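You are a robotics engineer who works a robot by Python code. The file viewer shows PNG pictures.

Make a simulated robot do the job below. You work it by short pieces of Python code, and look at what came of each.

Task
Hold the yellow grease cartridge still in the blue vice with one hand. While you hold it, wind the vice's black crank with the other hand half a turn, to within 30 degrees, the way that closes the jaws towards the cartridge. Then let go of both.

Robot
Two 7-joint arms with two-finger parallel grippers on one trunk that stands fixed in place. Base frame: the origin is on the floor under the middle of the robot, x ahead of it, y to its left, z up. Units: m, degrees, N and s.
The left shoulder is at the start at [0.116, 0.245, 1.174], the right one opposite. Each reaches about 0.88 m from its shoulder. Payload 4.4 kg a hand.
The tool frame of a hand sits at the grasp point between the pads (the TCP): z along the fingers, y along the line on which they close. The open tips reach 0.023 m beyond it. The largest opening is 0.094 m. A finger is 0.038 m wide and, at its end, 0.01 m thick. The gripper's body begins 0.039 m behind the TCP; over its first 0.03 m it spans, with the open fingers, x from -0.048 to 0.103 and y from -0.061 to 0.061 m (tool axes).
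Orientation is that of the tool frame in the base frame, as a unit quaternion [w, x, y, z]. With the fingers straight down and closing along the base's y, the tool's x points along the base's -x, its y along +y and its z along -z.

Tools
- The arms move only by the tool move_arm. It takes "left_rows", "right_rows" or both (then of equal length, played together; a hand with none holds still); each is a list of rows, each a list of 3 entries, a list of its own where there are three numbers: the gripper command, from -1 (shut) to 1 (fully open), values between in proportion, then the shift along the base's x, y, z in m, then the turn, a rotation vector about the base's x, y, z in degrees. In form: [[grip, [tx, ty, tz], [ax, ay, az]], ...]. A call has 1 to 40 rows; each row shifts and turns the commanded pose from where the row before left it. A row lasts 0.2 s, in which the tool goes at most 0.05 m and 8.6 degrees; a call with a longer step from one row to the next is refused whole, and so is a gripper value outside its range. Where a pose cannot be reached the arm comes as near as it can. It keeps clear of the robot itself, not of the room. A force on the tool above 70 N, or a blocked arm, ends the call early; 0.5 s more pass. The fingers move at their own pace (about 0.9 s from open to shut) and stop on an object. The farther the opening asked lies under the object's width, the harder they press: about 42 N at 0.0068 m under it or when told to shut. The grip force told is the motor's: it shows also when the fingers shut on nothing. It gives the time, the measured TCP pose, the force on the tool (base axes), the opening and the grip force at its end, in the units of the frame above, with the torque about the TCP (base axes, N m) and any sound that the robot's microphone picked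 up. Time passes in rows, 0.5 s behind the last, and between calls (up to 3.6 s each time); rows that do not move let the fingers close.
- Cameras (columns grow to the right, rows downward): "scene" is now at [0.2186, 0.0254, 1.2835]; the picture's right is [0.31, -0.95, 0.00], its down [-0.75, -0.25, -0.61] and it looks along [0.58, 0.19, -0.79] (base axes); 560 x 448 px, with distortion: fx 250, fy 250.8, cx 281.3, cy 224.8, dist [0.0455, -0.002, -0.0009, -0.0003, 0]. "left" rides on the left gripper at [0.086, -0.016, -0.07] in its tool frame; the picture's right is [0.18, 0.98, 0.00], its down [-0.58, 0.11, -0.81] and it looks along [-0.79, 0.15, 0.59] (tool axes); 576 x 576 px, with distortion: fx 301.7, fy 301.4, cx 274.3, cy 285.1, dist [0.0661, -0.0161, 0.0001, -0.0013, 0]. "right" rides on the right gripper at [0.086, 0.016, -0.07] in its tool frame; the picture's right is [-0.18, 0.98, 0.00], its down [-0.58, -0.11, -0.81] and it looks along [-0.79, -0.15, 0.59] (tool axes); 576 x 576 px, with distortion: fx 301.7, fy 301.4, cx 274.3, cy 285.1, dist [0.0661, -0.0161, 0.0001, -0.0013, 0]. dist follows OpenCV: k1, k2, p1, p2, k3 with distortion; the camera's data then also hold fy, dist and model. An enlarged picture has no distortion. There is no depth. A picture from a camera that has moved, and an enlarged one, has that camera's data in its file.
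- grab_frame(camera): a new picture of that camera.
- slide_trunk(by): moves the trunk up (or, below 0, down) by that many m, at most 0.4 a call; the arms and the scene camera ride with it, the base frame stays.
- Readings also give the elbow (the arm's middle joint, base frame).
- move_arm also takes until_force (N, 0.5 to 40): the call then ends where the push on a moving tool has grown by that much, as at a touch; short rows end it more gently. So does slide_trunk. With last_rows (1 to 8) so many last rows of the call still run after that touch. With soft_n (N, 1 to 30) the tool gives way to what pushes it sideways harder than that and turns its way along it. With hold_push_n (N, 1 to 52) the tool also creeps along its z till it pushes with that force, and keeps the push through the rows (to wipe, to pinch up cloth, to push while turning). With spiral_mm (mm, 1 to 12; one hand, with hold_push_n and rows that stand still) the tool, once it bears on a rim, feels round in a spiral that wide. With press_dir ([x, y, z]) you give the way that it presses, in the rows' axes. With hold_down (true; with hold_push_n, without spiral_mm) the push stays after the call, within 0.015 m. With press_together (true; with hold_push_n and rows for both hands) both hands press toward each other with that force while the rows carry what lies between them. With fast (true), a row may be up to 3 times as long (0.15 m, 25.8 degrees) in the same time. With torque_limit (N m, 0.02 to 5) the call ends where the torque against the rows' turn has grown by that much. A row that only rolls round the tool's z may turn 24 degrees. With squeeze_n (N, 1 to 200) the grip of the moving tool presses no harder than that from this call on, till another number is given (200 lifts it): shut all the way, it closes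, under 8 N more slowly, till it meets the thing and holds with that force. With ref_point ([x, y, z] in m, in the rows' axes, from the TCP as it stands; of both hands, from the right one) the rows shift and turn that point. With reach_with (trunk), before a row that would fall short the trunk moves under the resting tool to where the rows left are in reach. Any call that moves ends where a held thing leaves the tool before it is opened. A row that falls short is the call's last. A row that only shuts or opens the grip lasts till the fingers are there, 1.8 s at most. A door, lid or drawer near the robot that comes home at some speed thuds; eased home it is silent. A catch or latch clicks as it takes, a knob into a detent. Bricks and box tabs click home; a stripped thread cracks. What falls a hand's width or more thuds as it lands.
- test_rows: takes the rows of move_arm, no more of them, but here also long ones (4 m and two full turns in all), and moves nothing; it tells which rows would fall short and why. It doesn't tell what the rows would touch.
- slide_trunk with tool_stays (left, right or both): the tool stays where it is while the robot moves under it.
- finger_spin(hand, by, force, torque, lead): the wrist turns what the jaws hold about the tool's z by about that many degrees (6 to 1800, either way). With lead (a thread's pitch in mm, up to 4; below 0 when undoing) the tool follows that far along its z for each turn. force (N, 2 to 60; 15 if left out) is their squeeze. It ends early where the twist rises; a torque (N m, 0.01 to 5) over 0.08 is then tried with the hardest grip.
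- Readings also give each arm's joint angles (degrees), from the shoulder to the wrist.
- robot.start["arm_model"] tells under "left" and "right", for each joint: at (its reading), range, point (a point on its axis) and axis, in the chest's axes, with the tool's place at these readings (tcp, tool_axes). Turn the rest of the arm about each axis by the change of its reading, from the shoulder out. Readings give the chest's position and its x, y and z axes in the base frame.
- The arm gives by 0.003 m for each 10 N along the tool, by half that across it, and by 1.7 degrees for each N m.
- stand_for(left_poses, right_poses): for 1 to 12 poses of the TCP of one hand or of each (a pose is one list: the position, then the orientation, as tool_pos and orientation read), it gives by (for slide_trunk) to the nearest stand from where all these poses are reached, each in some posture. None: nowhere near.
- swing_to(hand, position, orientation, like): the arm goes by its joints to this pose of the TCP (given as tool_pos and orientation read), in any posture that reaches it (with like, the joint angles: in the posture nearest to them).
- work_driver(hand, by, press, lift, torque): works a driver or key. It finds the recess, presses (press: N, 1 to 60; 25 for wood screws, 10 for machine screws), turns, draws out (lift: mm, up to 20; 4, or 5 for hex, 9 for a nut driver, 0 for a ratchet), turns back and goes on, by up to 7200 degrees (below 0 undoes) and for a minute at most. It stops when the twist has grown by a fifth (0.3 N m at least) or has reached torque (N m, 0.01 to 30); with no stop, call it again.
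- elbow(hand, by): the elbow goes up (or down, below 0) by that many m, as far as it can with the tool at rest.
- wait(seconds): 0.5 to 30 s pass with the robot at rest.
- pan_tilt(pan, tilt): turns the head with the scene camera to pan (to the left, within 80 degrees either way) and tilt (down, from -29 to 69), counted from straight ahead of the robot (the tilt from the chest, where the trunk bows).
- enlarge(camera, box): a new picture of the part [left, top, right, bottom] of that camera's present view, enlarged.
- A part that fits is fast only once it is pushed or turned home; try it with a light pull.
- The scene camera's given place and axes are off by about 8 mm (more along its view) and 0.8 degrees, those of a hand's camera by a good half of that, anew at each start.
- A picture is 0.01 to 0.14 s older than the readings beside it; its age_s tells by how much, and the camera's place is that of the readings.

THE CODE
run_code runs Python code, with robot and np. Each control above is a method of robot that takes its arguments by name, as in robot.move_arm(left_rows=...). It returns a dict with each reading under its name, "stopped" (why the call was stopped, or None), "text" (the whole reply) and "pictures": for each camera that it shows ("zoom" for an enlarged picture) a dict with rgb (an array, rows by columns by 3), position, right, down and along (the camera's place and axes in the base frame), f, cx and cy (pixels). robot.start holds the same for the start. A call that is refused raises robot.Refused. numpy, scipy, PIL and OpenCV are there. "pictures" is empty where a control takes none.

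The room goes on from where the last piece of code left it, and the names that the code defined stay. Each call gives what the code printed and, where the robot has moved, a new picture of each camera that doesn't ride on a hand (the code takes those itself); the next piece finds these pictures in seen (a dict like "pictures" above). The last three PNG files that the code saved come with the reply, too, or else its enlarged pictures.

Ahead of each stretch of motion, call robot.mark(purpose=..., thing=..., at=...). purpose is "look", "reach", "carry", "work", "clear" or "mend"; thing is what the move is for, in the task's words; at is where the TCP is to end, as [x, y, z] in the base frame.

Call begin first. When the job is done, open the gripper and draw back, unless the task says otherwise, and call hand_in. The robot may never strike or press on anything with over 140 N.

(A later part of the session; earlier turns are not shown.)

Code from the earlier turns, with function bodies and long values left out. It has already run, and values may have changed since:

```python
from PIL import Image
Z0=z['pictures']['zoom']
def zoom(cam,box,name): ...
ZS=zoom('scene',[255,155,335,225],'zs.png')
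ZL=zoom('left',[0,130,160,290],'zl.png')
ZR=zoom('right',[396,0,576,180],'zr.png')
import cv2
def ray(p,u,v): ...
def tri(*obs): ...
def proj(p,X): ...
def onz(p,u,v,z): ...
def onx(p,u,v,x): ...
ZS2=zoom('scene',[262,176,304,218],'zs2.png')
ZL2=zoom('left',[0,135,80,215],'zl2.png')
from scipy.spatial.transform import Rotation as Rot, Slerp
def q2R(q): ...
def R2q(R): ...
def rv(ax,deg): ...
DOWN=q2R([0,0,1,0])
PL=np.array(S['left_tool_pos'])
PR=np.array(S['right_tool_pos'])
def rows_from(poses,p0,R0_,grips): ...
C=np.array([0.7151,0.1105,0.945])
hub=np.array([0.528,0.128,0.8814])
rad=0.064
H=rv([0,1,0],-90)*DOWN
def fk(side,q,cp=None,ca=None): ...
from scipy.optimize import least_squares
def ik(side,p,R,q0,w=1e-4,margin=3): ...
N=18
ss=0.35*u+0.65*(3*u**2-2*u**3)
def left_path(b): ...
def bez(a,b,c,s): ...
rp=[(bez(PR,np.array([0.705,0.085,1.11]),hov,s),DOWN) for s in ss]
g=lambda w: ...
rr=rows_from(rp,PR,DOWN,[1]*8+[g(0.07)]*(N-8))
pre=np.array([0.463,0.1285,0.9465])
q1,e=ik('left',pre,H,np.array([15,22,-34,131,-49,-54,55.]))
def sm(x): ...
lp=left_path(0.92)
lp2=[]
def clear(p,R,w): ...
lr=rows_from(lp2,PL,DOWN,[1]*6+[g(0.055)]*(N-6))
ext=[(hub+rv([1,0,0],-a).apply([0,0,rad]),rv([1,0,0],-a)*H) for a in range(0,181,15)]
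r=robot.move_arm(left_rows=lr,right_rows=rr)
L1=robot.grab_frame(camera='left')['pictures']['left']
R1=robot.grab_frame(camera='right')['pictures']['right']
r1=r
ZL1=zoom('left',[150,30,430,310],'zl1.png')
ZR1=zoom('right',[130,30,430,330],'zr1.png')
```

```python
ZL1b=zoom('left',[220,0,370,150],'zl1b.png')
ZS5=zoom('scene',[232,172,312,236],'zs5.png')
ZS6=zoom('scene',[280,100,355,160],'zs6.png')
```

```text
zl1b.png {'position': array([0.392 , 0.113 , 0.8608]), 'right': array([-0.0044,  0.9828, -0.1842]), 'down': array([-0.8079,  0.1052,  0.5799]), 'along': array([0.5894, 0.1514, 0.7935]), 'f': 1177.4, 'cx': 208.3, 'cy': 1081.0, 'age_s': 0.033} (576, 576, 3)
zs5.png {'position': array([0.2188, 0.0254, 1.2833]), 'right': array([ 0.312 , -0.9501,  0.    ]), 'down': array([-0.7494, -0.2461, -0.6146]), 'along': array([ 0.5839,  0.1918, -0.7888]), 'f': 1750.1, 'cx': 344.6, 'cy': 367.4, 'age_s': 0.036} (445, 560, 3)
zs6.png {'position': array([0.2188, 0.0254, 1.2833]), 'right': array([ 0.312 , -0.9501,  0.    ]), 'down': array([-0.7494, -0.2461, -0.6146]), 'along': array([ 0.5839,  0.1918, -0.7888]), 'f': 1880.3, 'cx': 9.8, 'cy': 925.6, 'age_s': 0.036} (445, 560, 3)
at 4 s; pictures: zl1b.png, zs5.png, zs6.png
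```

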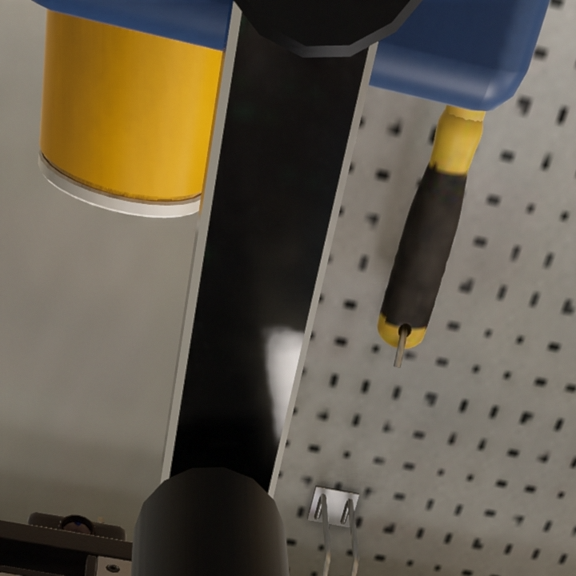

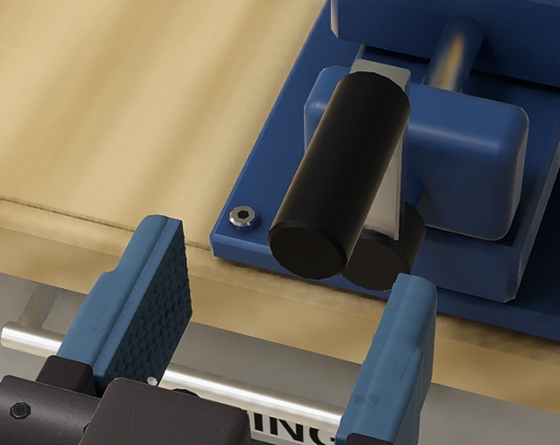

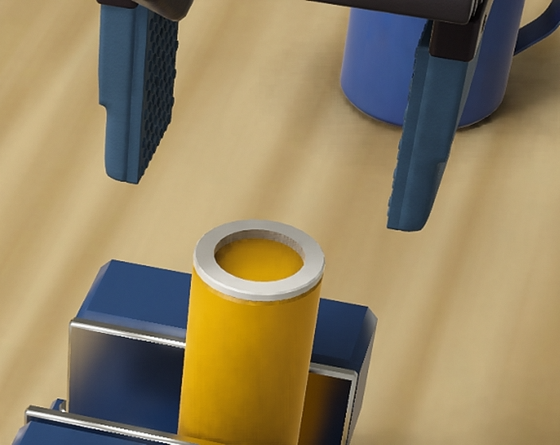

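```python
def corr(p,c):
    M=np.array([p['right'],p['down'],p['along']]).T
    M2=M@Rot.from_rotvec(c[3:]).as_matrix()
    q=dict(p);q['position']=np.array(p['position'])+M@c[:3];q['right'],q['down'],q['along']=M2.T
    return q
pts={'cart':[('s',Z0,316,74),('r',ZR,380,339),('r',ZR1,300,292),('s',ZS6,260,256)],
 'hend':[('s',ZS2,207,345),('l',ZL1,258,375),('s',ZS5,308,253)],
 'hub':[('s',ZS2,305,361),('l',ZL2,129,171)],
 'bFR':[('s',ZS,506,55),('r',ZR,62,398)],
 'bNL':[('s',ZS,98,304),('l',ZL,364,177),('s',ZS2,107,286)],
 'bNR':[('s',ZS,405,378),('l',ZL,9,126)],
 'fixL':[('s',ZS6,71,323),('r',ZR,492,311),('r',ZR1,509,233)],
 'fixR':[('s',ZS6,356,375),('r',ZR,168,368)],
 'movR':[('s',ZS,460,53),('r',ZR,213,205),('r',ZR1,173,135)],
 'movL':[('s',ZS6,27,408),('r',ZR1,533,58)],
}
TL=(np.array(r1['left_tool_pos']),q2R(r1['left_orientation']),r1['left_width'])
TR=(np.array(r1['right_tool_pos']),q2R(r1['right_orientation']),r1['right_width'])
fing=[(TR,1,-1,'r',ZR1,77,319),(TR,1,-1,'s',ZS6,388,229),(TR,1,1,'r',ZR1,464,255),(TR,1,1,'s',ZS6,138,183),(TR,-1,-1,'r',ZR1,146,443),
 (TL,1,-1,'l',ZL1,120,302),(TL,1,1,'l',ZL1,434,352),(TL,1,1,'s',ZS5,192,313),(TL,-1,1,'l',ZL1,370,480),(TL,-1,1,'s',ZS5,181,220),(TL,-1,-1,'s',ZS5,399,274)]
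scr=[(TR,0,-1,'r',R1,64,390),(TR,1,-1,'r',R1,146,383),(TR,1,1,'r',R1,366.5,369),(TR,0,1,'r',R1,476,363),
 (TL,0,-1,'l',L1,97,366),(TL,1,-1,'l',L1,198,370),(TL,1,1,'l',L1,404,384),(TL,0,1,'l',L1,481,390)]
names=list(pts)
X0=np.array([tri(*[o[1:] for o in pts[n]])[0] for n in names])
ci={'s':0,'l':1,'r':2}
def res(x,show=False):
    c=x[:18].reshape(3,6);a,d,zt,xs,y0,y1,zs=x[18:25];X=x[25:].reshape(-1,3);out=[]
    def ob(cam,p,u,v,P,tag):
        e=(proj(corr(p,c[ci[cam]]),P)-[u,v]);sg=max(0.8,p['f']/700*1.0+0.5)
        if show: print(tag,cam,e.round(1))
        out.extend(e/sg)
    for n,P in zip(names,X):
        for o in pts[n]: ob(*o,P,n)
    for T,sx,sy,cam,p,u,v in fing: ob(cam,p,u,v,T[0]+T[1].apply([sx*a,sy*(T[2]/2+d),zt]),'fing')
    for T,k,sy,cam,p,u,v in scr: ob(cam,p,u,v,T[0]+T[1].apply([xs,sy*(y0,y1)[k],zs]),'scr')
    out.extend(c[0]/([.005,.005,.008]+[np.radians(.5)]*3))
    for k in(1,2): out.extend(c[k]/([.003,.003,.004]+[np.radians(.3)]*3))
    out.extend([(a-.017)/.003,d/.001,(zt-.0225)/.0007])
    i=names.index
    out.extend([(X[i('bFR'),2]-X[i('bNL'),2])/.0005,(X[i('bNR'),2]-X[i('bNL'),2])/.0005,(X[i('fixL'),2]-X[i('movR'),2])/.001,(X[i('fixR'),2]-X[i('movL'),2])/.001])
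    return np.array(out)
x0=np.r_[np.zeros(18),.017,0,.0225,.02,.045,.025,-.04,X0.ravel()]
sol=least_squares(res,x0,x_scale=0.001)
res(sol.x,True);print(sol.cost)
cc=sol.x[:18].reshape(3,6);print(cc,sol.x[18:25])
cov=np.linalg.inv(sol.jac.T@sol.jac);sd=np.sqrt(np.diag(cov))[25:].reshape(-1,3)
XP=dict(zip(names,sol.x[25:].reshape(-1,3)))
for n,a,s in zip(names,X0,sd): print(n,XP[n],s,a)
```

```text
cart s [-0.7  0.5]
cart r [0.9 0.3]
cart r [-0.7  0.7]
cart s [-2.6  3.9]
hend s [-1.  -0.8]
hend l [-0.2 -0.1]
hend s [-0.3  0.4]
hub s [ 0.5 -1.4]
hub l [ 0.2 -0.8]
bFR s [ 2.2 -1. ]
bFR r [ 0.8 -0.3]
bNL s [0.7 0. ]
bNL l [-0.1 -0.1]
bNL s [-1.3 -0.7]
bNR s [1.1 1.2]
bNR l [ 0.7 -0. ]
fixL s [ 1.1 -2.4]
fixL r [-1.  0.]
fixL r [ 0.5 -0.5]
fixR s [0.3 2.3]
fixR r [0.4 0.6]
movR s [-0.7 -1.3]
movR r [-0.3  0.6]
movR r [-0.  -0.4]
movL s [ 0.8 -1.3]
movL r [ 0.  -0.1]
fing r [-0.9 -0. ]
fing s [-0.5 -1.3]
fing r [0.1 0.8]
fing s [-0.  -0.2]
fing r [ 0.6 -0.7]
fing l [0.  0.6]
fing l [ 0.5 -0.6]
fing s [-1.1  2.1]
fing l [-1.2 -0.4]
fing s [ 0.  -0.4]
fing s [ 1.4 -0.8]
scr r [0.3 0.2]
scr r [-0.2  0.5]
scr r [-0.2 -0.6]
scr r [ 0.2 -0.3]
scr l [-0.1 -0.5]
scr l [0.2 0.5]
scr l [0.3 0.1]
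scr l [-0.2  0.1]
10.188561272024522
[[-0.0035  0.0007 -0.0025 -0.0001  0.0031 -0.002 ]
 [-0.0023  0.0007 -0.0003  0.0047  0.0019  0.0044]
 [ 0.0021  0.0008  0.0043 -0.0054  0.0004  0.0014]] [ 0.0185  0.0008  0.0227  0.0264  0.0396  0.0217 -0.0483]
cart [0.7235 0.1144 0.9596] [0.001  0.0004 0.0013] [0.7166 0.1116 0.964 ]
hend [0.4961 0.1287 0.95  ] [0.0007 0.0003 0.0005] [0.4974 0.1281 0.9499]
hub [0.5544 0.1284 0.8833] [0.0016 0.0008 0.0019] [0.5577 0.1275 0.8814]
bFR [0.7952 0.0714 0.8382] [0.0017 0.001  0.002 ] [0.7869 0.0695 0.843 ]
bNL [0.5994 0.1897 0.8383] [0.0017 0.0009 0.002 ] [0.6033 0.1892 0.8358]
bNR [0.5996 0.0703 0.8385] [0.0019 0.001  0.002 ] [0.6023 0.0697 0.838 ]
fixL [0.7519 0.1801 0.9059] [0.0012 0.0006 0.0015] [0.7441 0.1768 0.9104]
fixR [0.7522 0.0817 0.9053] [0.0015 0.0009 0.0018] [0.7431 0.0787 0.9117]
movR [0.7031 0.0823 0.9058] [0.0009 0.0005 0.0014] [0.6969 0.0805 0.9093]
movL [0.7031 0.1803 0.905 ] [0.001  0.0006 0.0018] [0.6965 0.1771 0.9102]
at 4 s; pictures: none, as the robot has not moved
```

```python
cS=lambda p:corr(p,cc[0]);cL=lambda p:corr(p,cc[1]);cR=lambda p:corr(p,cc[2])
for x in (0.553,0.555,0.557):
    print(x,'hub top',onx(cL(ZL1b),325,56,x),'root bottom',onx(cL(ZL1b),215,467,x),'root top',onx(cS(ZS2),305,69,x),'hub bottom',onx(cS(ZS2),300,400,x-0.001))
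    print('  arm edges',onx(cL(ZL1b),228,40,x),onx(cL(ZL1b),374,60,x),onx(cL(ZL1b),163,470,x),onx(cL(ZL1b),277,490,x))
def circ(c,r,ax):
    t=np.linspace(0,2*np.pi,48)
    e=np.eye(3);a,b=[e[i] for i in range(3) if i!=ax]
    return [np.array(c)+r*(np.cos(k)*a+np.sin(k)*b) for k in t]
def overlay(p,pc,curves,name):
    im=p['rgb'].copy()
    for cu in curves:
        for P in cu: cv2.circle(im,tuple(int(round(v)) for v in proj(pc,P)),1,(255,0,0),-1)
    Image.fromarray(im).save(name)
cur=[circ([0.4975,.1287,.950],.0105,0),circ([0.556,.129,.950],.0105,0),circ([0.5545,.129,.885],.012,0)]
overlay(ZS2,cS(ZS2),cur,'o1.png');overlay(ZL1b,cL(ZL1b),cur,'o2.png');overlay(ZL2,cL(ZL2),cur,'o3.png')
print(onz(cR(ZR1),222,297,.9596),onz(cR(ZR1),378,285,.9596))
```

```text
0.553 hub top [0.553  0.131  0.8944] root bottom [0.553  0.1276 0.9388] root top [0.553  0.1295 0.962 ] hub bottom [0.552  0.1287 0.8734]
  arm edges [0.553  0.1206 0.895 ] [0.553  0.1362 0.8937] [0.553  0.1207 0.9404] [0.553  0.1366 0.9403]
0.555 hub top [0.555  0.1312 0.8948] root bottom [0.555  0.1278 0.9397] root top [0.555  0.1301 0.9601] hub bottom [0.554  0.1293 0.8709]
  arm edges [0.555  0.1207 0.8954] [0.555  0.1365 0.8941] [0.555  0.1208 0.9414] [0.555  0.1369 0.9413]
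0.557 hub top [0.557  0.1315 0.8952] root bottom [0.557  0.128  0.9407] root top [0.557  0.1307 0.9582] hub bottom [0.556  0.1299 0.8685]
  arm edges [0.557  0.1208 0.8958] [0.557  0.1368 0.8945] [0.557  0.1209 0.9424] [0.557  0.1372 0.9423]
[0.7211 0.0951 0.9596] [0.7249 0.1338 0.9596]
at 4 s; pictures: o1.png, o2.png, o3.png
```

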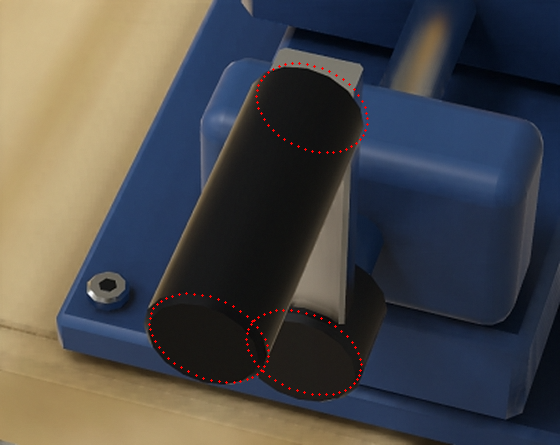

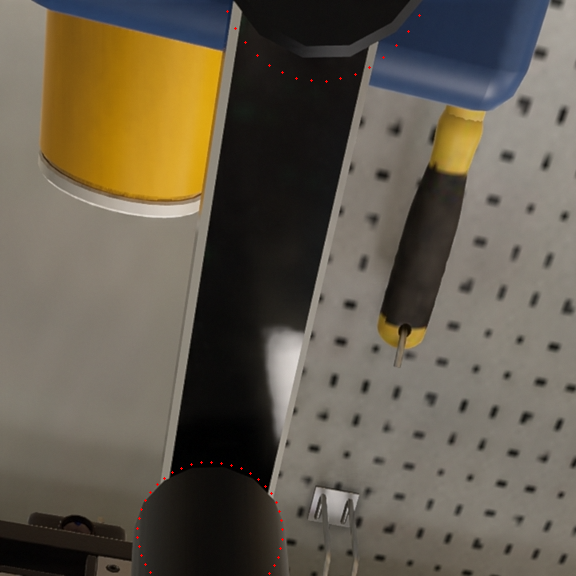

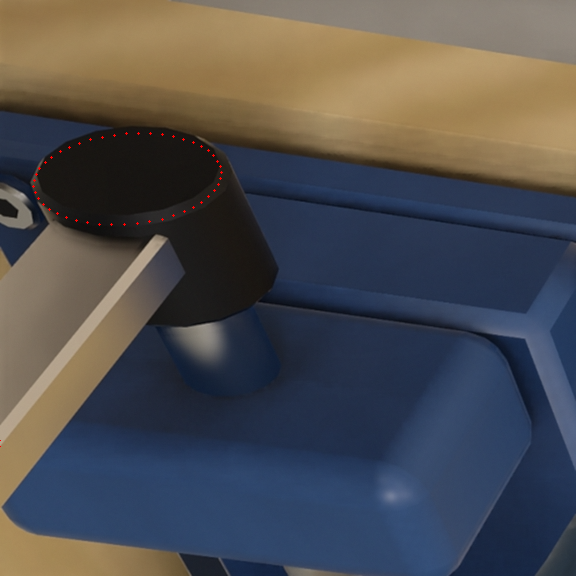

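```python
GC=np.array([0.7233,0.1144,0.940]);GH=np.array([0.521,0.1287,0.950])
n=7;u=np.linspace(0,1,n+1)[1:];s2=0.4*u+0.6*sm(u)
rp2=[(bez(TR[0],np.array([GC[0],GC[1],0.99]),GC,s),DOWN) for s in s2]
lp3=[(bez(TL[0],np.array([0.485,GH[1],GH[2]]),GH,s),H) for s in s2]
robot.mark(purpose='reach',thing='yellow grease cartridge (right hand) and black crank (left hand)',at=GC.tolist())
r2=robot.move_arm(left_rows=rows_from(lp3,TL[0],H,[g(0.055)]*n),right_rows=rows_from(rp2,TR[0],DOWN,[g(0.07)]*n))
print(r2['text'])
L2=robot.grab_frame(camera='left')['pictures']['left']
R2=robot.grab_frame(camera='right')['pictures']['right']
Image.fromarray(L2['rgb']).save('l2.png')
overlay(R2,cR(R2),[circ([.7233,.1144,.9596],.0194,2)],'r2.png')
ZS7=zoom('scene',[240,110,370,240],'zs7.png')
```

```text
clock: 5.9
left_tool_pos: [0.5234, 0.1285, 0.9492]
left_orientation: [0.708, -0.001, 0.706, 0.0]
left_ft_force: [-0.4, 0.2, 0.1]
left_torque: [0.01, -0.01, 0.04]
left_width: 0.0551
left_gripper_force: 0.0
left_joint angles: [20.0, 31.1, -41.2, 132.6, -50.6, -63.6, 65.2]
left_elbow: [0.1915, 0.4098, 0.8413]
right_tool_pos: [0.7217, 0.1125, 0.9393]
right_orientation: [-0.002, 0.0, 1.0, 0.0]
right_ft_force: [0.1, 0.5, 0.7]
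right_torque: [-0.04, -0.01, 0.0]
right_width: 0.0701
right_gripper_force: 0.0
right_joint angles: [99.4, 11.7, -76.2, 47.7, -93.7, 83.6, -123.8]
right_elbow: [0.5047, -0.1504, 1.1443]
left joints allow a turn about the tool's z of: [290.0, -140.0]
right joints allow a turn about the tool's z of: [300.0, -40.0]
trunk travel left (down, up): [-0.187, 0.201]
chest position: [0.0965, -0.0003, 1.1791]
chest axes: [[0.9673, 0.0001, -0.2536], [0.0, 1.0, 0.0001], [0.2536, -0.0001, 0.9673]]
head pan, tilt: [18.2, 52.1]
zs7.png {'position': array([0.2186, 0.0253, 1.2834]), 'right': array([ 0.312 , -0.9501, -0.0001]), 'down': array([-0.7494, -0.2461, -0.6147]), 'along': array([ 0.584 ,  0.1919, -0.7887]), 'f': 867.7, 'cx': 198.3, 'cy': 392.8, 'age_s': 0.018} (445, 560, 3)
at 6 s; pictures: scene, l2.png, r2.png, zs7.png
```

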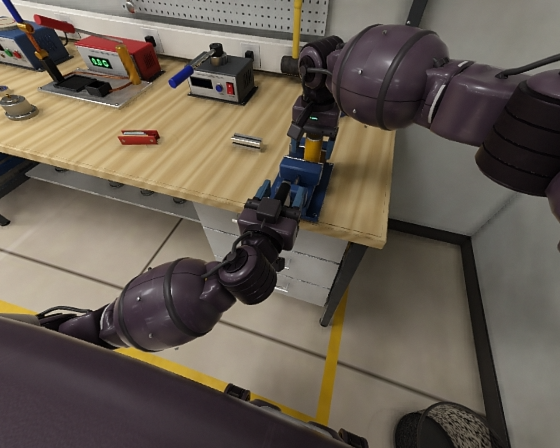

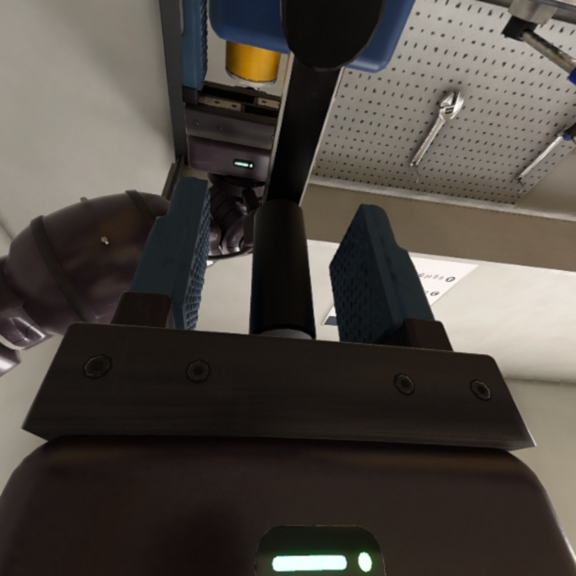

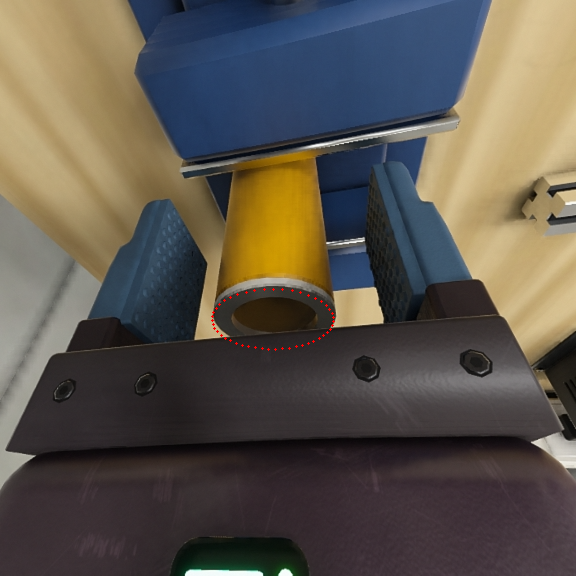

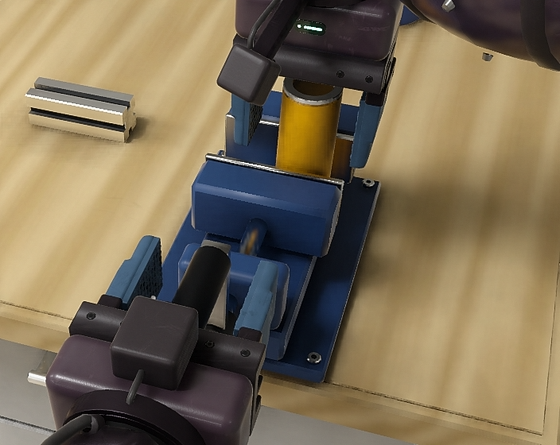

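```python
ZSa=robot.enlarge(camera='scene',box=[270,125,345,190])['pictures']['zoom']
robot.mark(purpose='work',thing='hold the yellow grease cartridge',at=GC.tolist())
r3=robot.move_arm(right_rows=[[-1,[0.0015,0.002,0],[0,0,0]],[-1,[0,0,0],[0,0,0]],[-1,[0,0,0],[0,0,0]],[-1,[0,0,0],[0,0,0]]],squeeze_n=22)
print(r3['text'])
R3=robot.grab_frame(camera='right')['pictures']['right']
overlay(R3,cR(R3),[circ([.7233,.1146,.9596],.0194,2)],'r3.png')
Image.fromarray(ZSa['rgb']).save('zsa.png')
ZSb=zoom('scene',[270,125,345,190],'zsb.png')
```

```text
clock: 7.2
left_tool_pos: [0.5225, 0.1292, 0.9479]
left_orientation: [0.707, -0.002, 0.707, 0.002]
left_ft_force: [0.1, 0.3, 0.7]
left_mean force: [-0.15, 0.0, 0.03]
left_torque: [0.06, -0.01, 0.0]
left_width: 0.0551
left_gripper_force: 0.1
left_joint angles: [19.9, 31.2, -41.2, 132.7, -50.6, -63.6, 65.2]
left_elbow: [0.1893, 0.4094, 0.8422]
right_tool_pos: [0.7232, 0.1169, 0.94]
right_orientation: [-0.002, 0.0, 1.0, 0.0]
right_ft_force: [0.8, 0.5, -0.1]
right_mean force: [-0.41, 0.12, 0.1]
right_torque: [0.0, -0.01, 0.0]
right_width: 0.0456
right_gripper_force: 0.1
right_joint angles: [99.6, 10.9, -76.2, 46.4, -93.6, 83.6, -124.4]
right_elbow: [0.5038, -0.1505, 1.1404]
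right joints allow a turn about the tool's z of: [300.0, -40.0]
trunk travel left (down, up): [-0.187, 0.201]
chest position: [0.0966, -0.0001, 1.1791]
chest axes: [[0.9672, 0.0, -0.2538], [0.0, 1.0, -0.0001], [0.2538, 0.0001, 0.9672]]
head pan, tilt: [18.2, 52.1]
zsb.png {'position': array([0.2188, 0.0255, 1.2833]), 'right': array([ 0.312 , -0.9501,  0.    ]), 'down': array([-0.7494, -0.2462, -0.6146]), 'along': array([ 0.584 ,  0.1917, -0.7888]), 'f': 1737.4, 'cx': 98.5, 'cy': 685.6, 'age_s': 0.02} (445, 560, 3)
at 8 s; pictures: scene, r3.png, zsa.png, zsb.png
```

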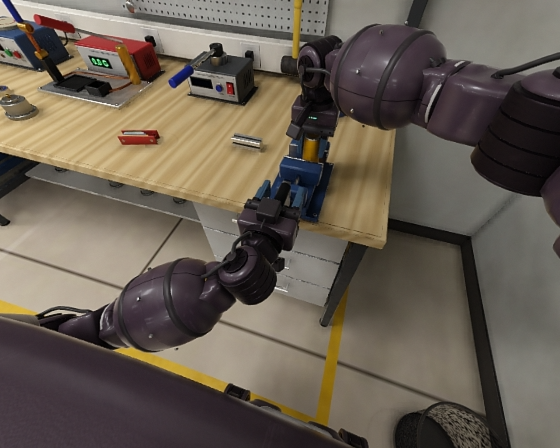

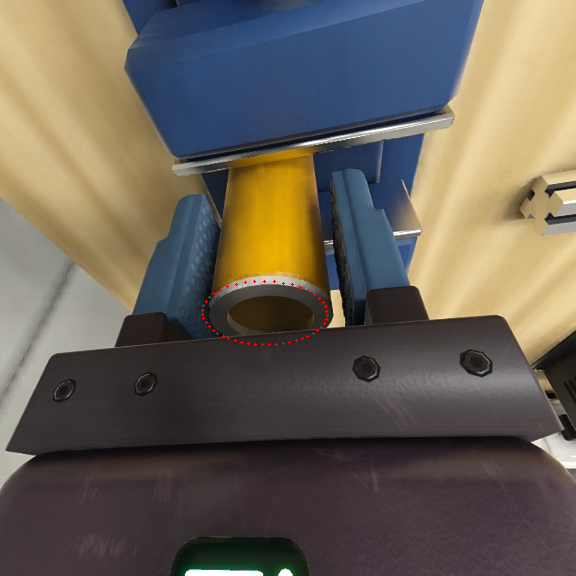

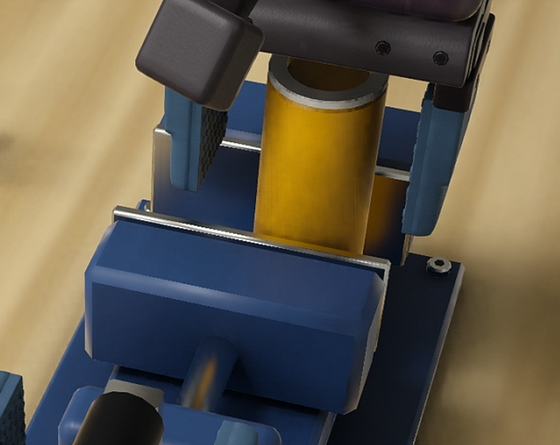

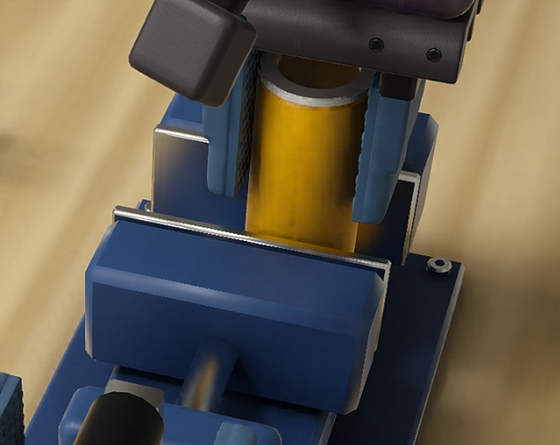

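```python
robot.mark(purpose='reach',thing="vice's black crank",at=GH.tolist())
r4=robot.move_arm(left_rows=[[-1,[0,0,0],[0,0,0]]],squeeze_n=30)
print(r4['text'])
R4=robot.grab_frame(camera='right')['pictures']['right']
L4=robot.grab_frame(camera='left')['pictures']['left']
Image.fromarray(L4['rgb']).save('l4.png')
ZR4=zoom('right',[150,40,480,370],'zr4.png')
ZSc=zoom('scene',[270,125,345,190],'zsc.png')
```

```text
clock: 9.6
left_tool_pos: [0.5225, 0.1292, 0.9481]
left_orientation: [0.707, 0.0, 0.707, 0.0]
left_ft_force: [-0.1, 0.5, 0.0]
left_mean force: [-0.02, 0.19, 0.14]
left_torque: [-0.04, 0.03, -0.32]
left_width: 0.0219
left_gripper_force: 25.8
left_joint angles: [19.9, 31.3, -41.2, 132.7, -50.5, -63.5, 65.2]
left_elbow: [0.1874, 0.4119, 0.844]
right_tool_pos: [0.7232, 0.1167, 0.9402]
right_orientation: [-0.002, 0.0, 1.0, 0.001]
right_ft_force: [-0.5, -0.7, -0.4]
right_mean force: [0.01, 0.12, -0.07]
right_torque: [0.03, 0.01, -0.04]
right_width: 0.0399
right_gripper_force: 20.4
right_joint angles: [99.6, 11.0, -76.2, 46.5, -93.6, 83.5, -124.3]
right_elbow: [0.5038, -0.1505, 1.1404]
left joints allow a turn about the tool's z of: [290.0, -140.0]
trunk travel left (down, up): [-0.187, 0.201]
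chest position: [0.0966, -0.0002, 1.1791]
chest axes: [[0.9672, 0.0, -0.2539], [0.0, 1.0, 0.0], [0.2539, 0.0, 0.9672]]
head pan, tilt: [18.2, 52.1]
zr4.png {'position': array([0.6378, 0.1319, 1.0096]), 'right': array([ 0.1853,  0.9827, -0.0015]), 'down': array([ 0.5856, -0.1091,  0.8032]), 'along': array([ 0.7891, -0.1497, -0.5957]), 'f': 538.6, 'cx': 218.2, 'cy': 424.1, 'age_s': 0.031} (576, 576, 3)
zsc.png {'position': array([0.2188, 0.0254, 1.2833]), 'right': array([ 0.312 , -0.9501,  0.    ]), 'down': array([-0.7494, -0.2461, -0.6146]), 'along': array([ 0.5839,  0.1918, -0.7888]), 'f': 1737.4, 'cx': 98.5, 'cy': 685.6, 'age_s': 0.027} (445, 560, 3)
at 10 s; pictures: scene, l4.png, zr4.png, zsc.png
```

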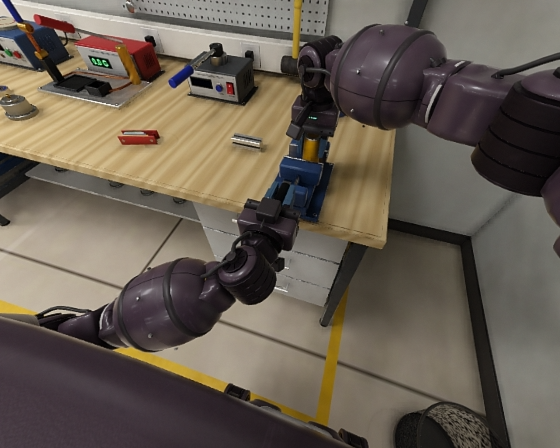

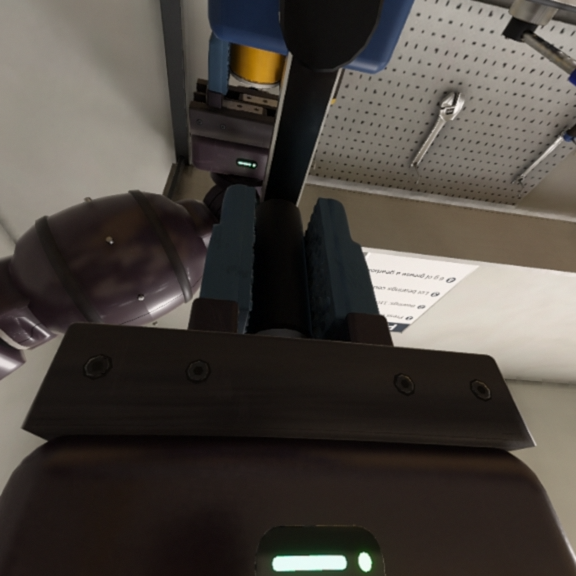

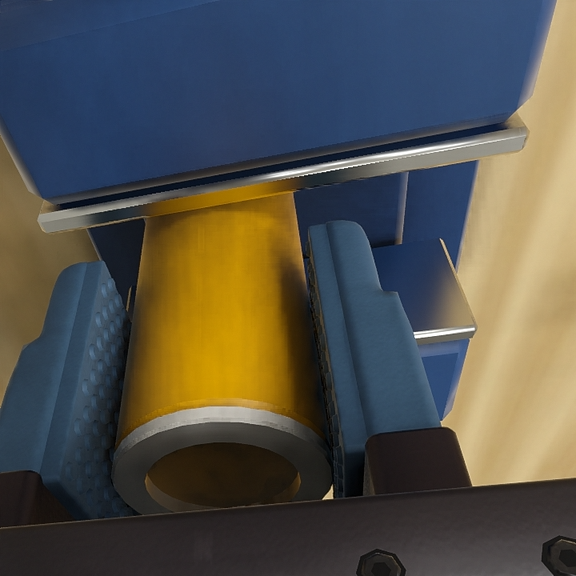

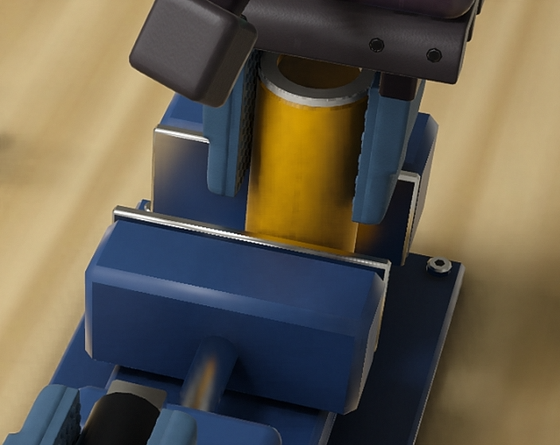

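```python
JB=[350,90,480,250]
J0=zoom('right',JB,'j0.png')
AX=np.array([0.5225,0.1286,0.8825]);OFF=np.array([0,0.0004,0.0662])
def arc(angles):
    P=[(AX+rv([1,0,0],a).apply(OFF),rv([1,0,0],a)*H) for a in angles]
    return rows_from(P[1:],*P[0],[-1]*len(P))
robot.mark(purpose='work',thing="wind the vice's black crank",at=(AX+rv([1,0,0],180).apply(OFF)).tolist())
r5=robot.move_arm(left_rows=arc([0,4,11,18,25,32]))
print(r5['text'])
J1=zoom('right',JB,'j1.png')
ZSd=zoom('scene',[240,110,370,240],'zsd.png')
```

```text
j0.png {'position': array([0.6378, 0.1319, 1.0096]), 'right': array([ 0.1853,  0.9827, -0.0015]), 'down': array([ 0.5856, -0.1091,  0.8032]), 'along': array([ 0.7891, -0.1497, -0.5957]), 'f': 1113.8, 'cx': -219.4, 'cy': 702.5, 'age_s': 0.031} (576, 576, 3)
clock: 11.0
left_tool_pos: [0.5233, 0.0963, 0.9384]
left_orientation: [0.679, 0.196, 0.68, 0.196]
left_ft_force: [-3.5, 2.6, -0.2]
left_torque: [-0.03, -0.11, 0.24]
left_width: 0.0218
left_gripper_force: 25.7
left_joint angles: [27.0, 31.8, -50.2, 129.5, -52.9, -71.4, 37.9]
left_elbow: [0.2335, 0.4048, 0.8527]
right_tool_pos: [0.7236, 0.1169, 0.9402]
right_orientation: [-0.001, 0.0, 1.0, 0.001]
right_ft_force: [1.7, 0.1, -0.1]
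right_torque: [0.02, -0.01, -0.03]
right_width: 0.0399
right_gripper_force: 20.8
right_joint angles: [99.5, 10.9, -76.2, 46.3, -93.6, 83.4, -124.5]
right_elbow: [0.503, -0.1454, 1.1452]
left joints allow a turn about the tool's z of: [260.0, -160.0]
trunk travel left (down, up): [-0.187, 0.201]
chest position: [0.0962, 0.0001, 1.1796]
chest axes: [[0.9676, 0.0, -0.2524], [0.0, 1.0, -0.0003], [0.2524, 0.0003, 0.9676]]
head pan, tilt: [18.2, 52.1]
j1.png {'position': array([0.6381, 0.1322, 1.0095]), 'right': array([ 0.1855,  0.9826, -0.0009]), 'down': array([ 0.5845, -0.1096,  0.804 ]), 'along': array([ 0.79  , -0.1497, -0.5946]), 'f': 1113.8, 'cx': -219.4, 'cy': 702.5, 'age_s': 0.022} (576, 576, 3)
zsd.png {'position': array([0.2183, 0.0258, 1.2839]), 'right': array([ 0.3121, -0.9501,  0.0003]), 'down': array([-0.7494, -0.2464, -0.6146]), 'along': array([ 0.5839,  0.1916, -0.7889]), 'f': 867.7, 'cx': 198.3, 'cy': 392.8, 'age_s': 0.018} (445, 560, 3)
at 11 s; pictures: scene, j0.png, j1.png, zsd.png
```

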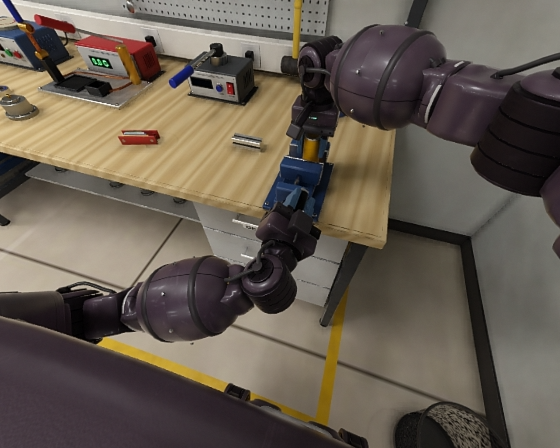

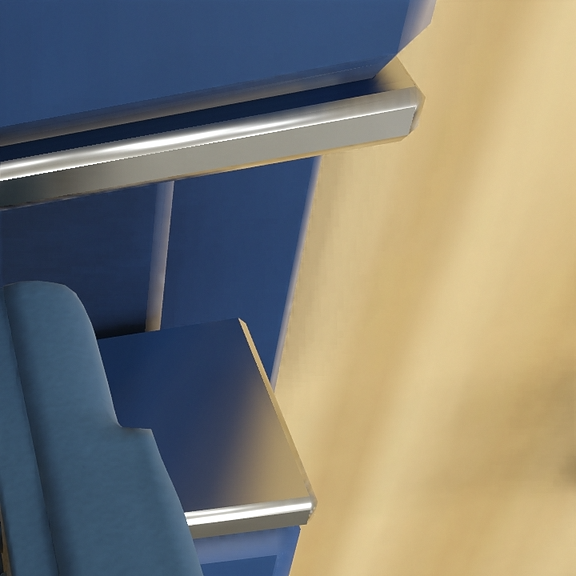

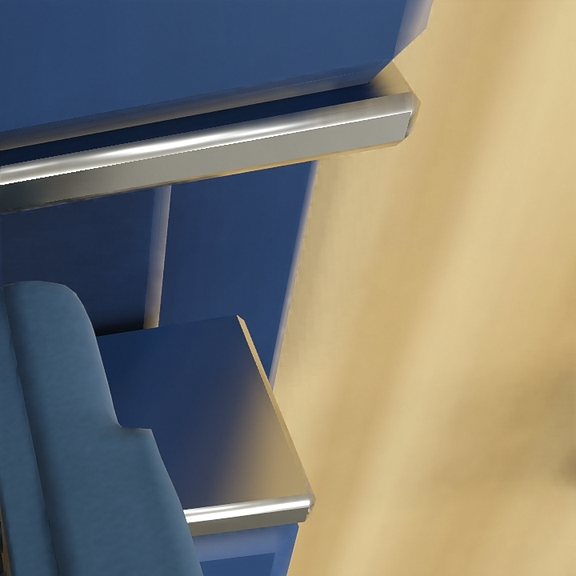

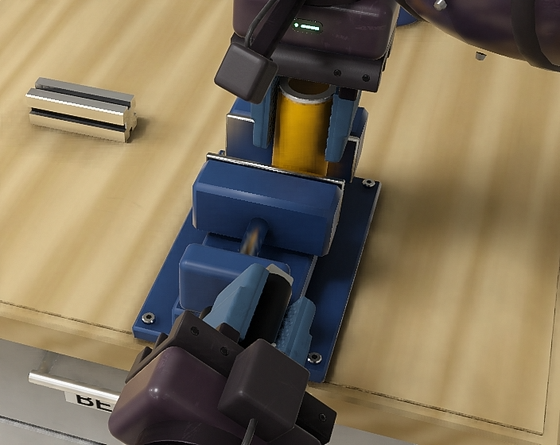

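```python
print('movL inner top',tri((cR(ZR1),530,65),(cR(J0),408,136),(cS(ZSc),117,207)))
print('movR inner top',tri((cR(ZR1),176,139),(cR(ZR4),45,233),(cR(ZR),214,207),(cS(ZSc),390,261)))
print('fixL inner top',tri((cR(ZR1),505,227),(cR(J0),309,497),(cR(ZR),487,303),(cS(ZSc),156,132)))
for z in (0.905,0.906):
    print(z,onz(cR(J0),408,136,z),onz(cR(J1),403,141,z),onz(cR(J0),309,497,z),onz(cR(J1),307,495,z))
ZR5=zoom('right',[150,40,480,370],'zr5.png')
K1=zoom('right',[215,115,335,235],'k1.png')
ZSe=zoom('scene',[290,135,335,175],'zse.png')
```

```text
movL inner top (array([0.7048, 0.1804, 0.9036]), [0.0004, 0.0006, 0.0003])
movR inner top (array([0.7043, 0.0826, 0.9047]), [0.0005, 0.0006, 0.0007, 0.0009])
fixL inner top (array([0.7503, 0.1795, 0.9042]), [0.0007, 0.0008, 0.0006, 0.0004])
0.905 [0.7037 0.1803 0.905 ] [0.7045 0.1803 0.905 ] [0.7493 0.1799 0.905 ] [0.7494 0.1799 0.905 ]
0.906 [0.7031 0.1799 0.906 ] [0.7039 0.1799 0.906 ] [0.7482 0.1795 0.906 ] [0.7484 0.1795 0.906 ]
zr5.png {'position': array([0.6381, 0.1322, 1.0095]), 'right': array([ 0.1855,  0.9826, -0.0009]), 'down': array([ 0.5845, -0.1096,  0.804 ]), 'along': array([ 0.79  , -0.1497, -0.5946]), 'f': 538.6, 'cx': 218.2, 'cy': 424.1, 'age_s': 0.022} (576, 576, 3)
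k1.png {'position': array([0.6381, 0.1322, 1.0095]), 'right': array([ 0.1855,  0.9826, -0.0009]), 'down': array([ 0.5845, -0.1096,  0.804 ]), 'along': array([ 0.79  , -0.1497, -0.5946]), 'f': 1453.9, 'cx': 284.2, 'cy': 811.0, 'age_s': 0.022} (576, 576, 3)
zse.png {'position': array([0.2183, 0.0258, 1.2839]), 'right': array([ 0.3121, -0.9501,  0.0003]), 'down': array([-0.7494, -0.2464, -0.6146]), 'along': array([ 0.5839,  0.1916, -0.7889]), 'f': 2818.7, 'cx': -70.5, 'cy': 1002.4, 'age_s': 0.018} (445, 560, 3)
at 11 s; pictures: zr5.png, k1.png, zse.png
```

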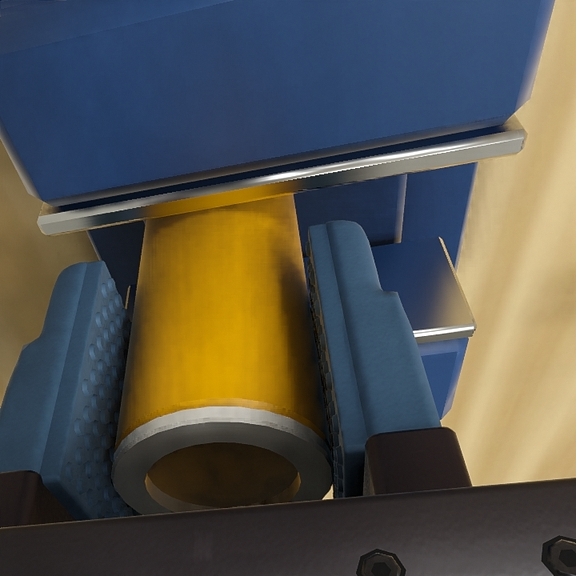

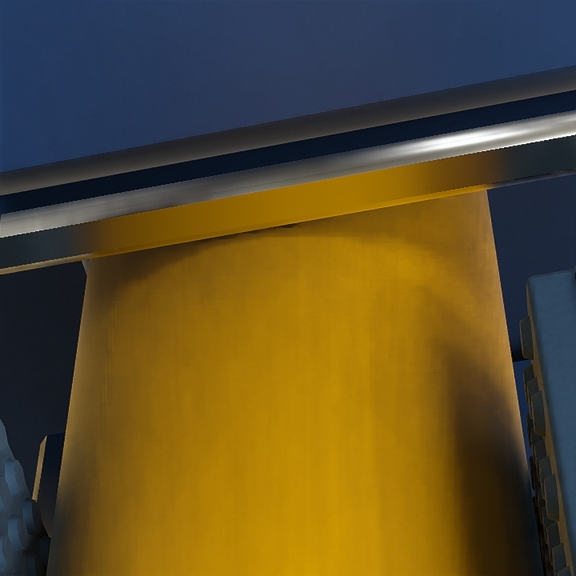

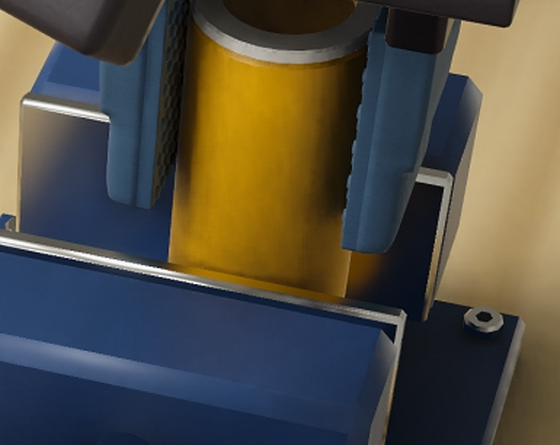

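```python
angs=[32,37]+list(np.linspace(44.5,171.5,17))+[177,180.5]
lrw=arc(angs)
rrw=[[-1,[0.008*(b-a)/360,0,0],[0,0,0]] for a,b in zip(angs[:-1],angs[1:])]
t=robot.test_rows(left_rows=lrw,right_rows=rrw)['text'];print(t)
if t.startswith('every'):
    robot.mark(purpose='work',thing="wind the vice's black crank",at=(AX+rv([1,0,0],180).apply(OFF)).tolist())
    r6=robot.move_arm(left_rows=lrw,right_rows=rrw)
    print(r6['text'])
    J2=robot.enlarge(camera='right',box=JB)['pictures']['zoom']
    ZR6=robot.enlarge(camera='right',box=[150,40,480,370])['pictures']['zoom']
    Image.fromarray(np.hstack([J2['rgb'],ZR6['rgb']])).save('j2.png')
    L6=robot.grab_frame(camera='left')['pictures']['left'];Image.fromarray(L6['rgb']).save('l6.png')
    ZSf=zoom('scene',[230,120,370,260],'zsf.png')
```

```text
every row is in reach
clock: 15.3
left_tool_pos: [0.5242, 0.129, 0.8164]
left_orientation: [-0.006, 0.706, -0.004, 0.708]
left_ft_force: [-0.6, -6.7, 0.3]
left_torque: [0.15, -0.29, 0.42]
left_width: 0.0218
left_gripper_force: 25.2
left_joint angles: [46.9, 45.0, -84.4, 114.7, -54.7, -88.4, -74.4]
left_elbow: [0.3345, 0.4526, 0.9358]
right_tool_pos: [0.7276, 0.1154, 0.9401]
right_orientation: [0.0, 0.001, 1.0, 0.0]
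right_ft_force: [4.1, -0.9, 3.8]
right_torque: [0.03, -0.14, 0.01]
right_width: 0.0399
right_gripper_force: 20.6
right_joint angles: [99.7, 10.5, -76.2, 45.0, -93.7, 83.3, -125.3]
right_elbow: [0.503, -0.1452, 1.1435]
left joints allow a turn about the tool's z of: [130.0, -290.0]
right joints allow a turn about the tool's z of: [300.0, -40.0]
trunk travel left (down, up): [-0.187, 0.201]
chest position: [0.0964, -0.0006, 1.1794]
chest axes: [[0.9675, 0.0001, -0.2531], [0.0, 1.0, 0.0004], [0.2531, -0.0004, 0.9675]]
head pan, tilt: [18.2, 52.1]
zsf.png {'position': array([0.2186, 0.025 , 1.2836]), 'right': array([ 0.312 , -0.9501, -0.0004]), 'down': array([-0.7495, -0.2459, -0.6147]), 'along': array([ 0.5839,  0.1921, -0.7888]), 'f': 803.7, 'cx': 220.5, 'cy': 332.7, 'age_s': 0.048} (445, 560, 3)
at 15 s; pictures: scene, j2.png, l6.png, zsf.png
```

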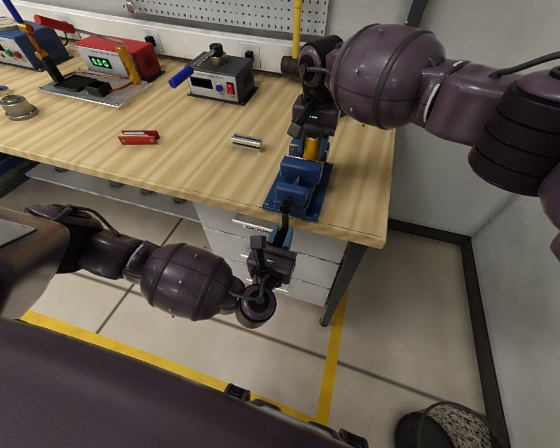

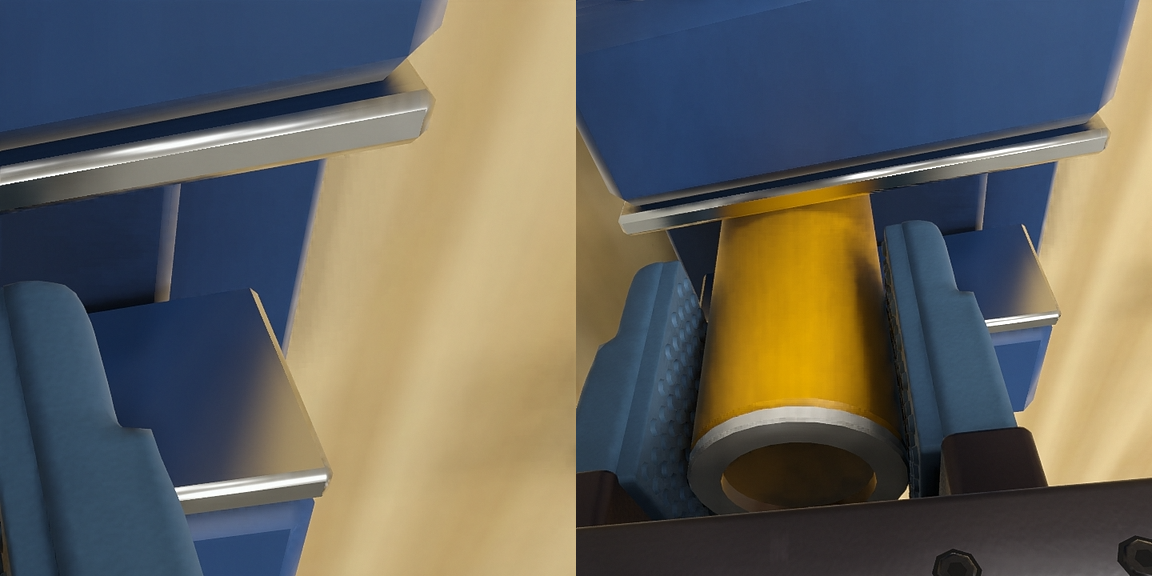

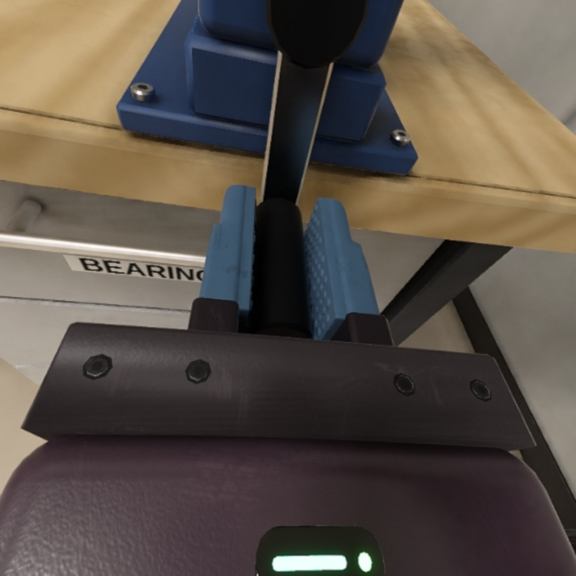

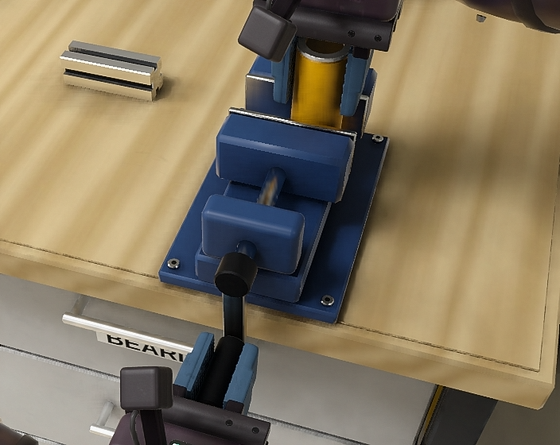

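```python
n=8;u=np.linspace(0,1,n+1);ds=np.diff(0.4*u+0.6*sm(u))
Z=[0,0,0]
lro=[[g(0.08),[-0.09*d,0,0],Z] for d in ds]
rro=[[g(0.08),[0,0,0.12*d],Z] for d in ds]
t=robot.test_rows(left_rows=lro,right_rows=rro)['text'];print(t)
if t.startswith('every'):
    robot.mark(purpose='clear',thing='black crank and yellow grease cartridge',at=[0.434,0.129,0.816])
    r7=robot.move_arm(left_rows=[[g(0.08),Z,Z]],right_rows=[[g(0.08),Z,Z]])
    print(r7['left_width'],r7['right_width'])
    if r7['left_width']>0.04 and r7['right_width']>0.055:
        r8=robot.move_arm(left_rows=lro,right_rows=rro);print(r8['text'])
    L8=robot.grab_frame(camera='left')['pictures']['left'];Image.fromarray(L8['rgb']).save('l8.png')
    ZR8=zoom('right',[170,0,410,240],'zr8.png')
    ZSg=zoom('scene',[230,120,370,260],'zsg.png')
```

```text
every row is in reach
0.0794 0.0794
clock: 18.8
left_tool_pos: [0.4335, 0.1308, 0.8154]
left_orientation: [-0.003, 0.708, -0.003, 0.706]
left_ft_force: [-0.1, 0.9, -0.1]
left_torque: [-0.01, 0.03, 0.0]
left_width: 0.0794
left_gripper_force: 0.0
left_joint angles: [40.0, 45.0, -89.3, 122.5, -63.8, -95.8, -78.3]
left_elbow: [0.2903, 0.4646, 0.9155]
right_tool_pos: [0.7269, 0.1153, 1.0604]
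right_orientation: [0.0, 0.001, 1.0, 0.0]
right_ft_force: [-0.5, 0.1, -0.6]
right_torque: [-0.03, 0.0, 0.01]
right_width: 0.0794
right_gripper_force: 0.0
right_joint angles: [108.2, 14.4, -72.4, 48.1, -89.0, 92.0, -123.8]
right_elbow: [0.5096, -0.1514, 1.2099]
left joints allow a turn about the tool's z of: [100.0, -260.0]
right joints allow a turn about the tool's z of: [290.0, -40.0]
trunk travel left (down, up): [-0.187, 0.201]
chest position: [0.0962, -0.0003, 1.1797]
chest axes: [[0.9677, 0.0, -0.2521], [0.0, 1.0, 0.0001], [0.2521, -0.0001, 0.9677]]
head pan, tilt: [18.2, 52.1]
zr8.png {'position': array([0.6407, 0.1318, 1.1307]), 'right': array([0.1842, 0.9828, 0.0007]), 'down': array([ 0.5815, -0.1096,  0.8061]), 'along': array([ 0.7925, -0.1481, -0.5917]), 'f': 732.2, 'cx': 250.5, 'cy': 673.9, 'age_s': 0.047} (576, 576, 3)
zsg.png {'position': array([0.2183, 0.0253, 1.284 ]), 'right': array([ 0.312 , -0.9501, -0.0001]), 'down': array([-0.7495, -0.2461, -0.6146]), 'along': array([ 0.5838,  0.1919, -0.7889]), 'f': 803.7, 'cx': 220.5, 'cy': 332.7, 'age_s': 0.043} (445, 560, 3)
at 19 s; pictures: scene, l8.png, zr8.png, zsg.png
```

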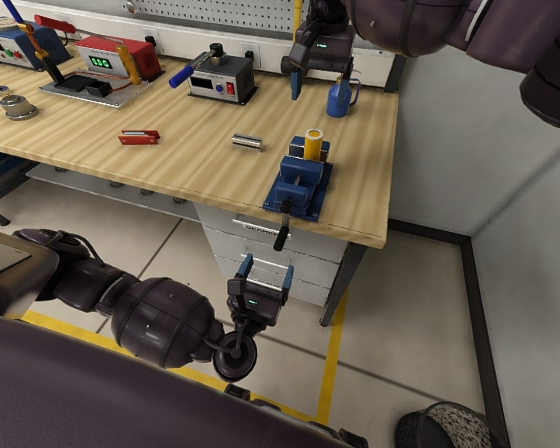

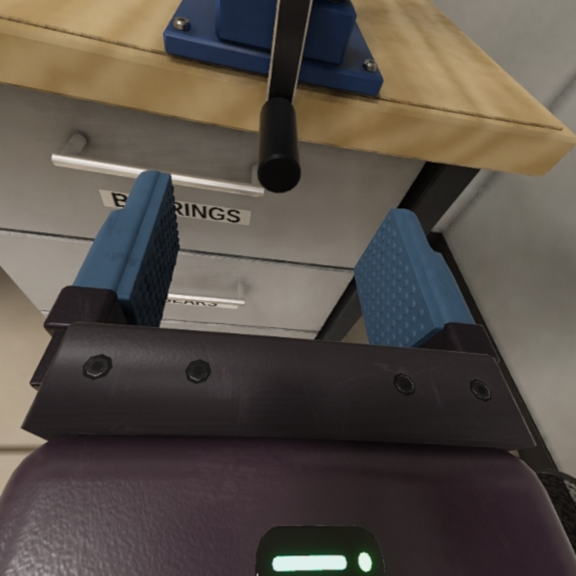

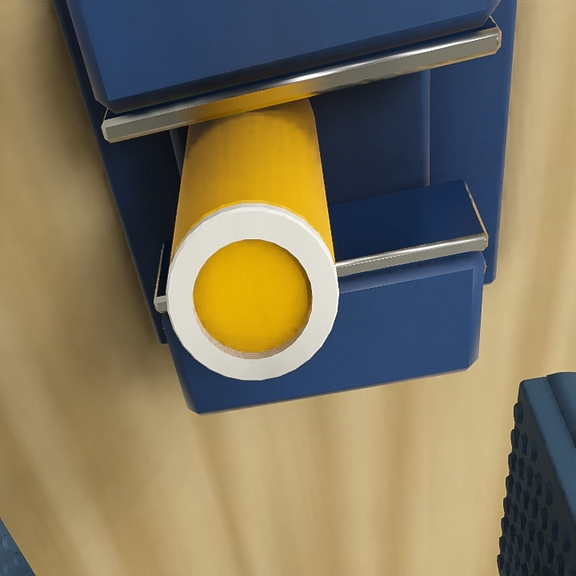

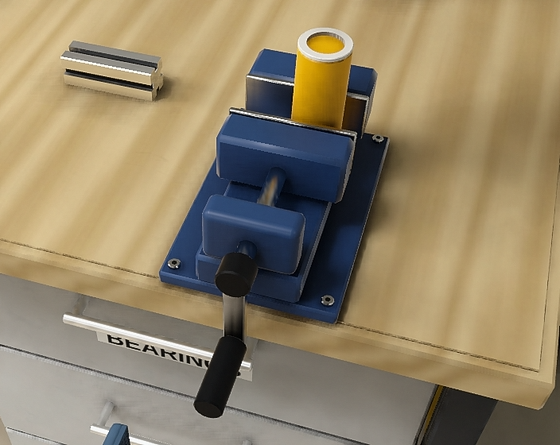

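```python
he,_=tri((cL(L8),279,175),(cS(ZSg),209,409));print(he,_)
print('angle',np.degrees(np.arctan2(-(he[1]-0.1286),he[2]-0.8825))%360)
ct,_=tri((cR(ZR8),253,295),(cS(ZSg),325,44));print(ct,ct-XP['cart'])
print('gap',onz(cR(ZR8),482,233,.905)[0]-onz(cR(ZR8),497,51,.905)[0])
```

```text
[0.5003 0.1283 0.8113] [0.0001, 0.0001]
angle 179.72601172822735
[0.7293 0.1175 0.9589] [ 0.0059  0.0032 -0.0007]
gap 0.04115310029745933
at 19 s; pictures: none, as the robot has not moved
```

Request:
hand_in()

```text
Handed in.
```

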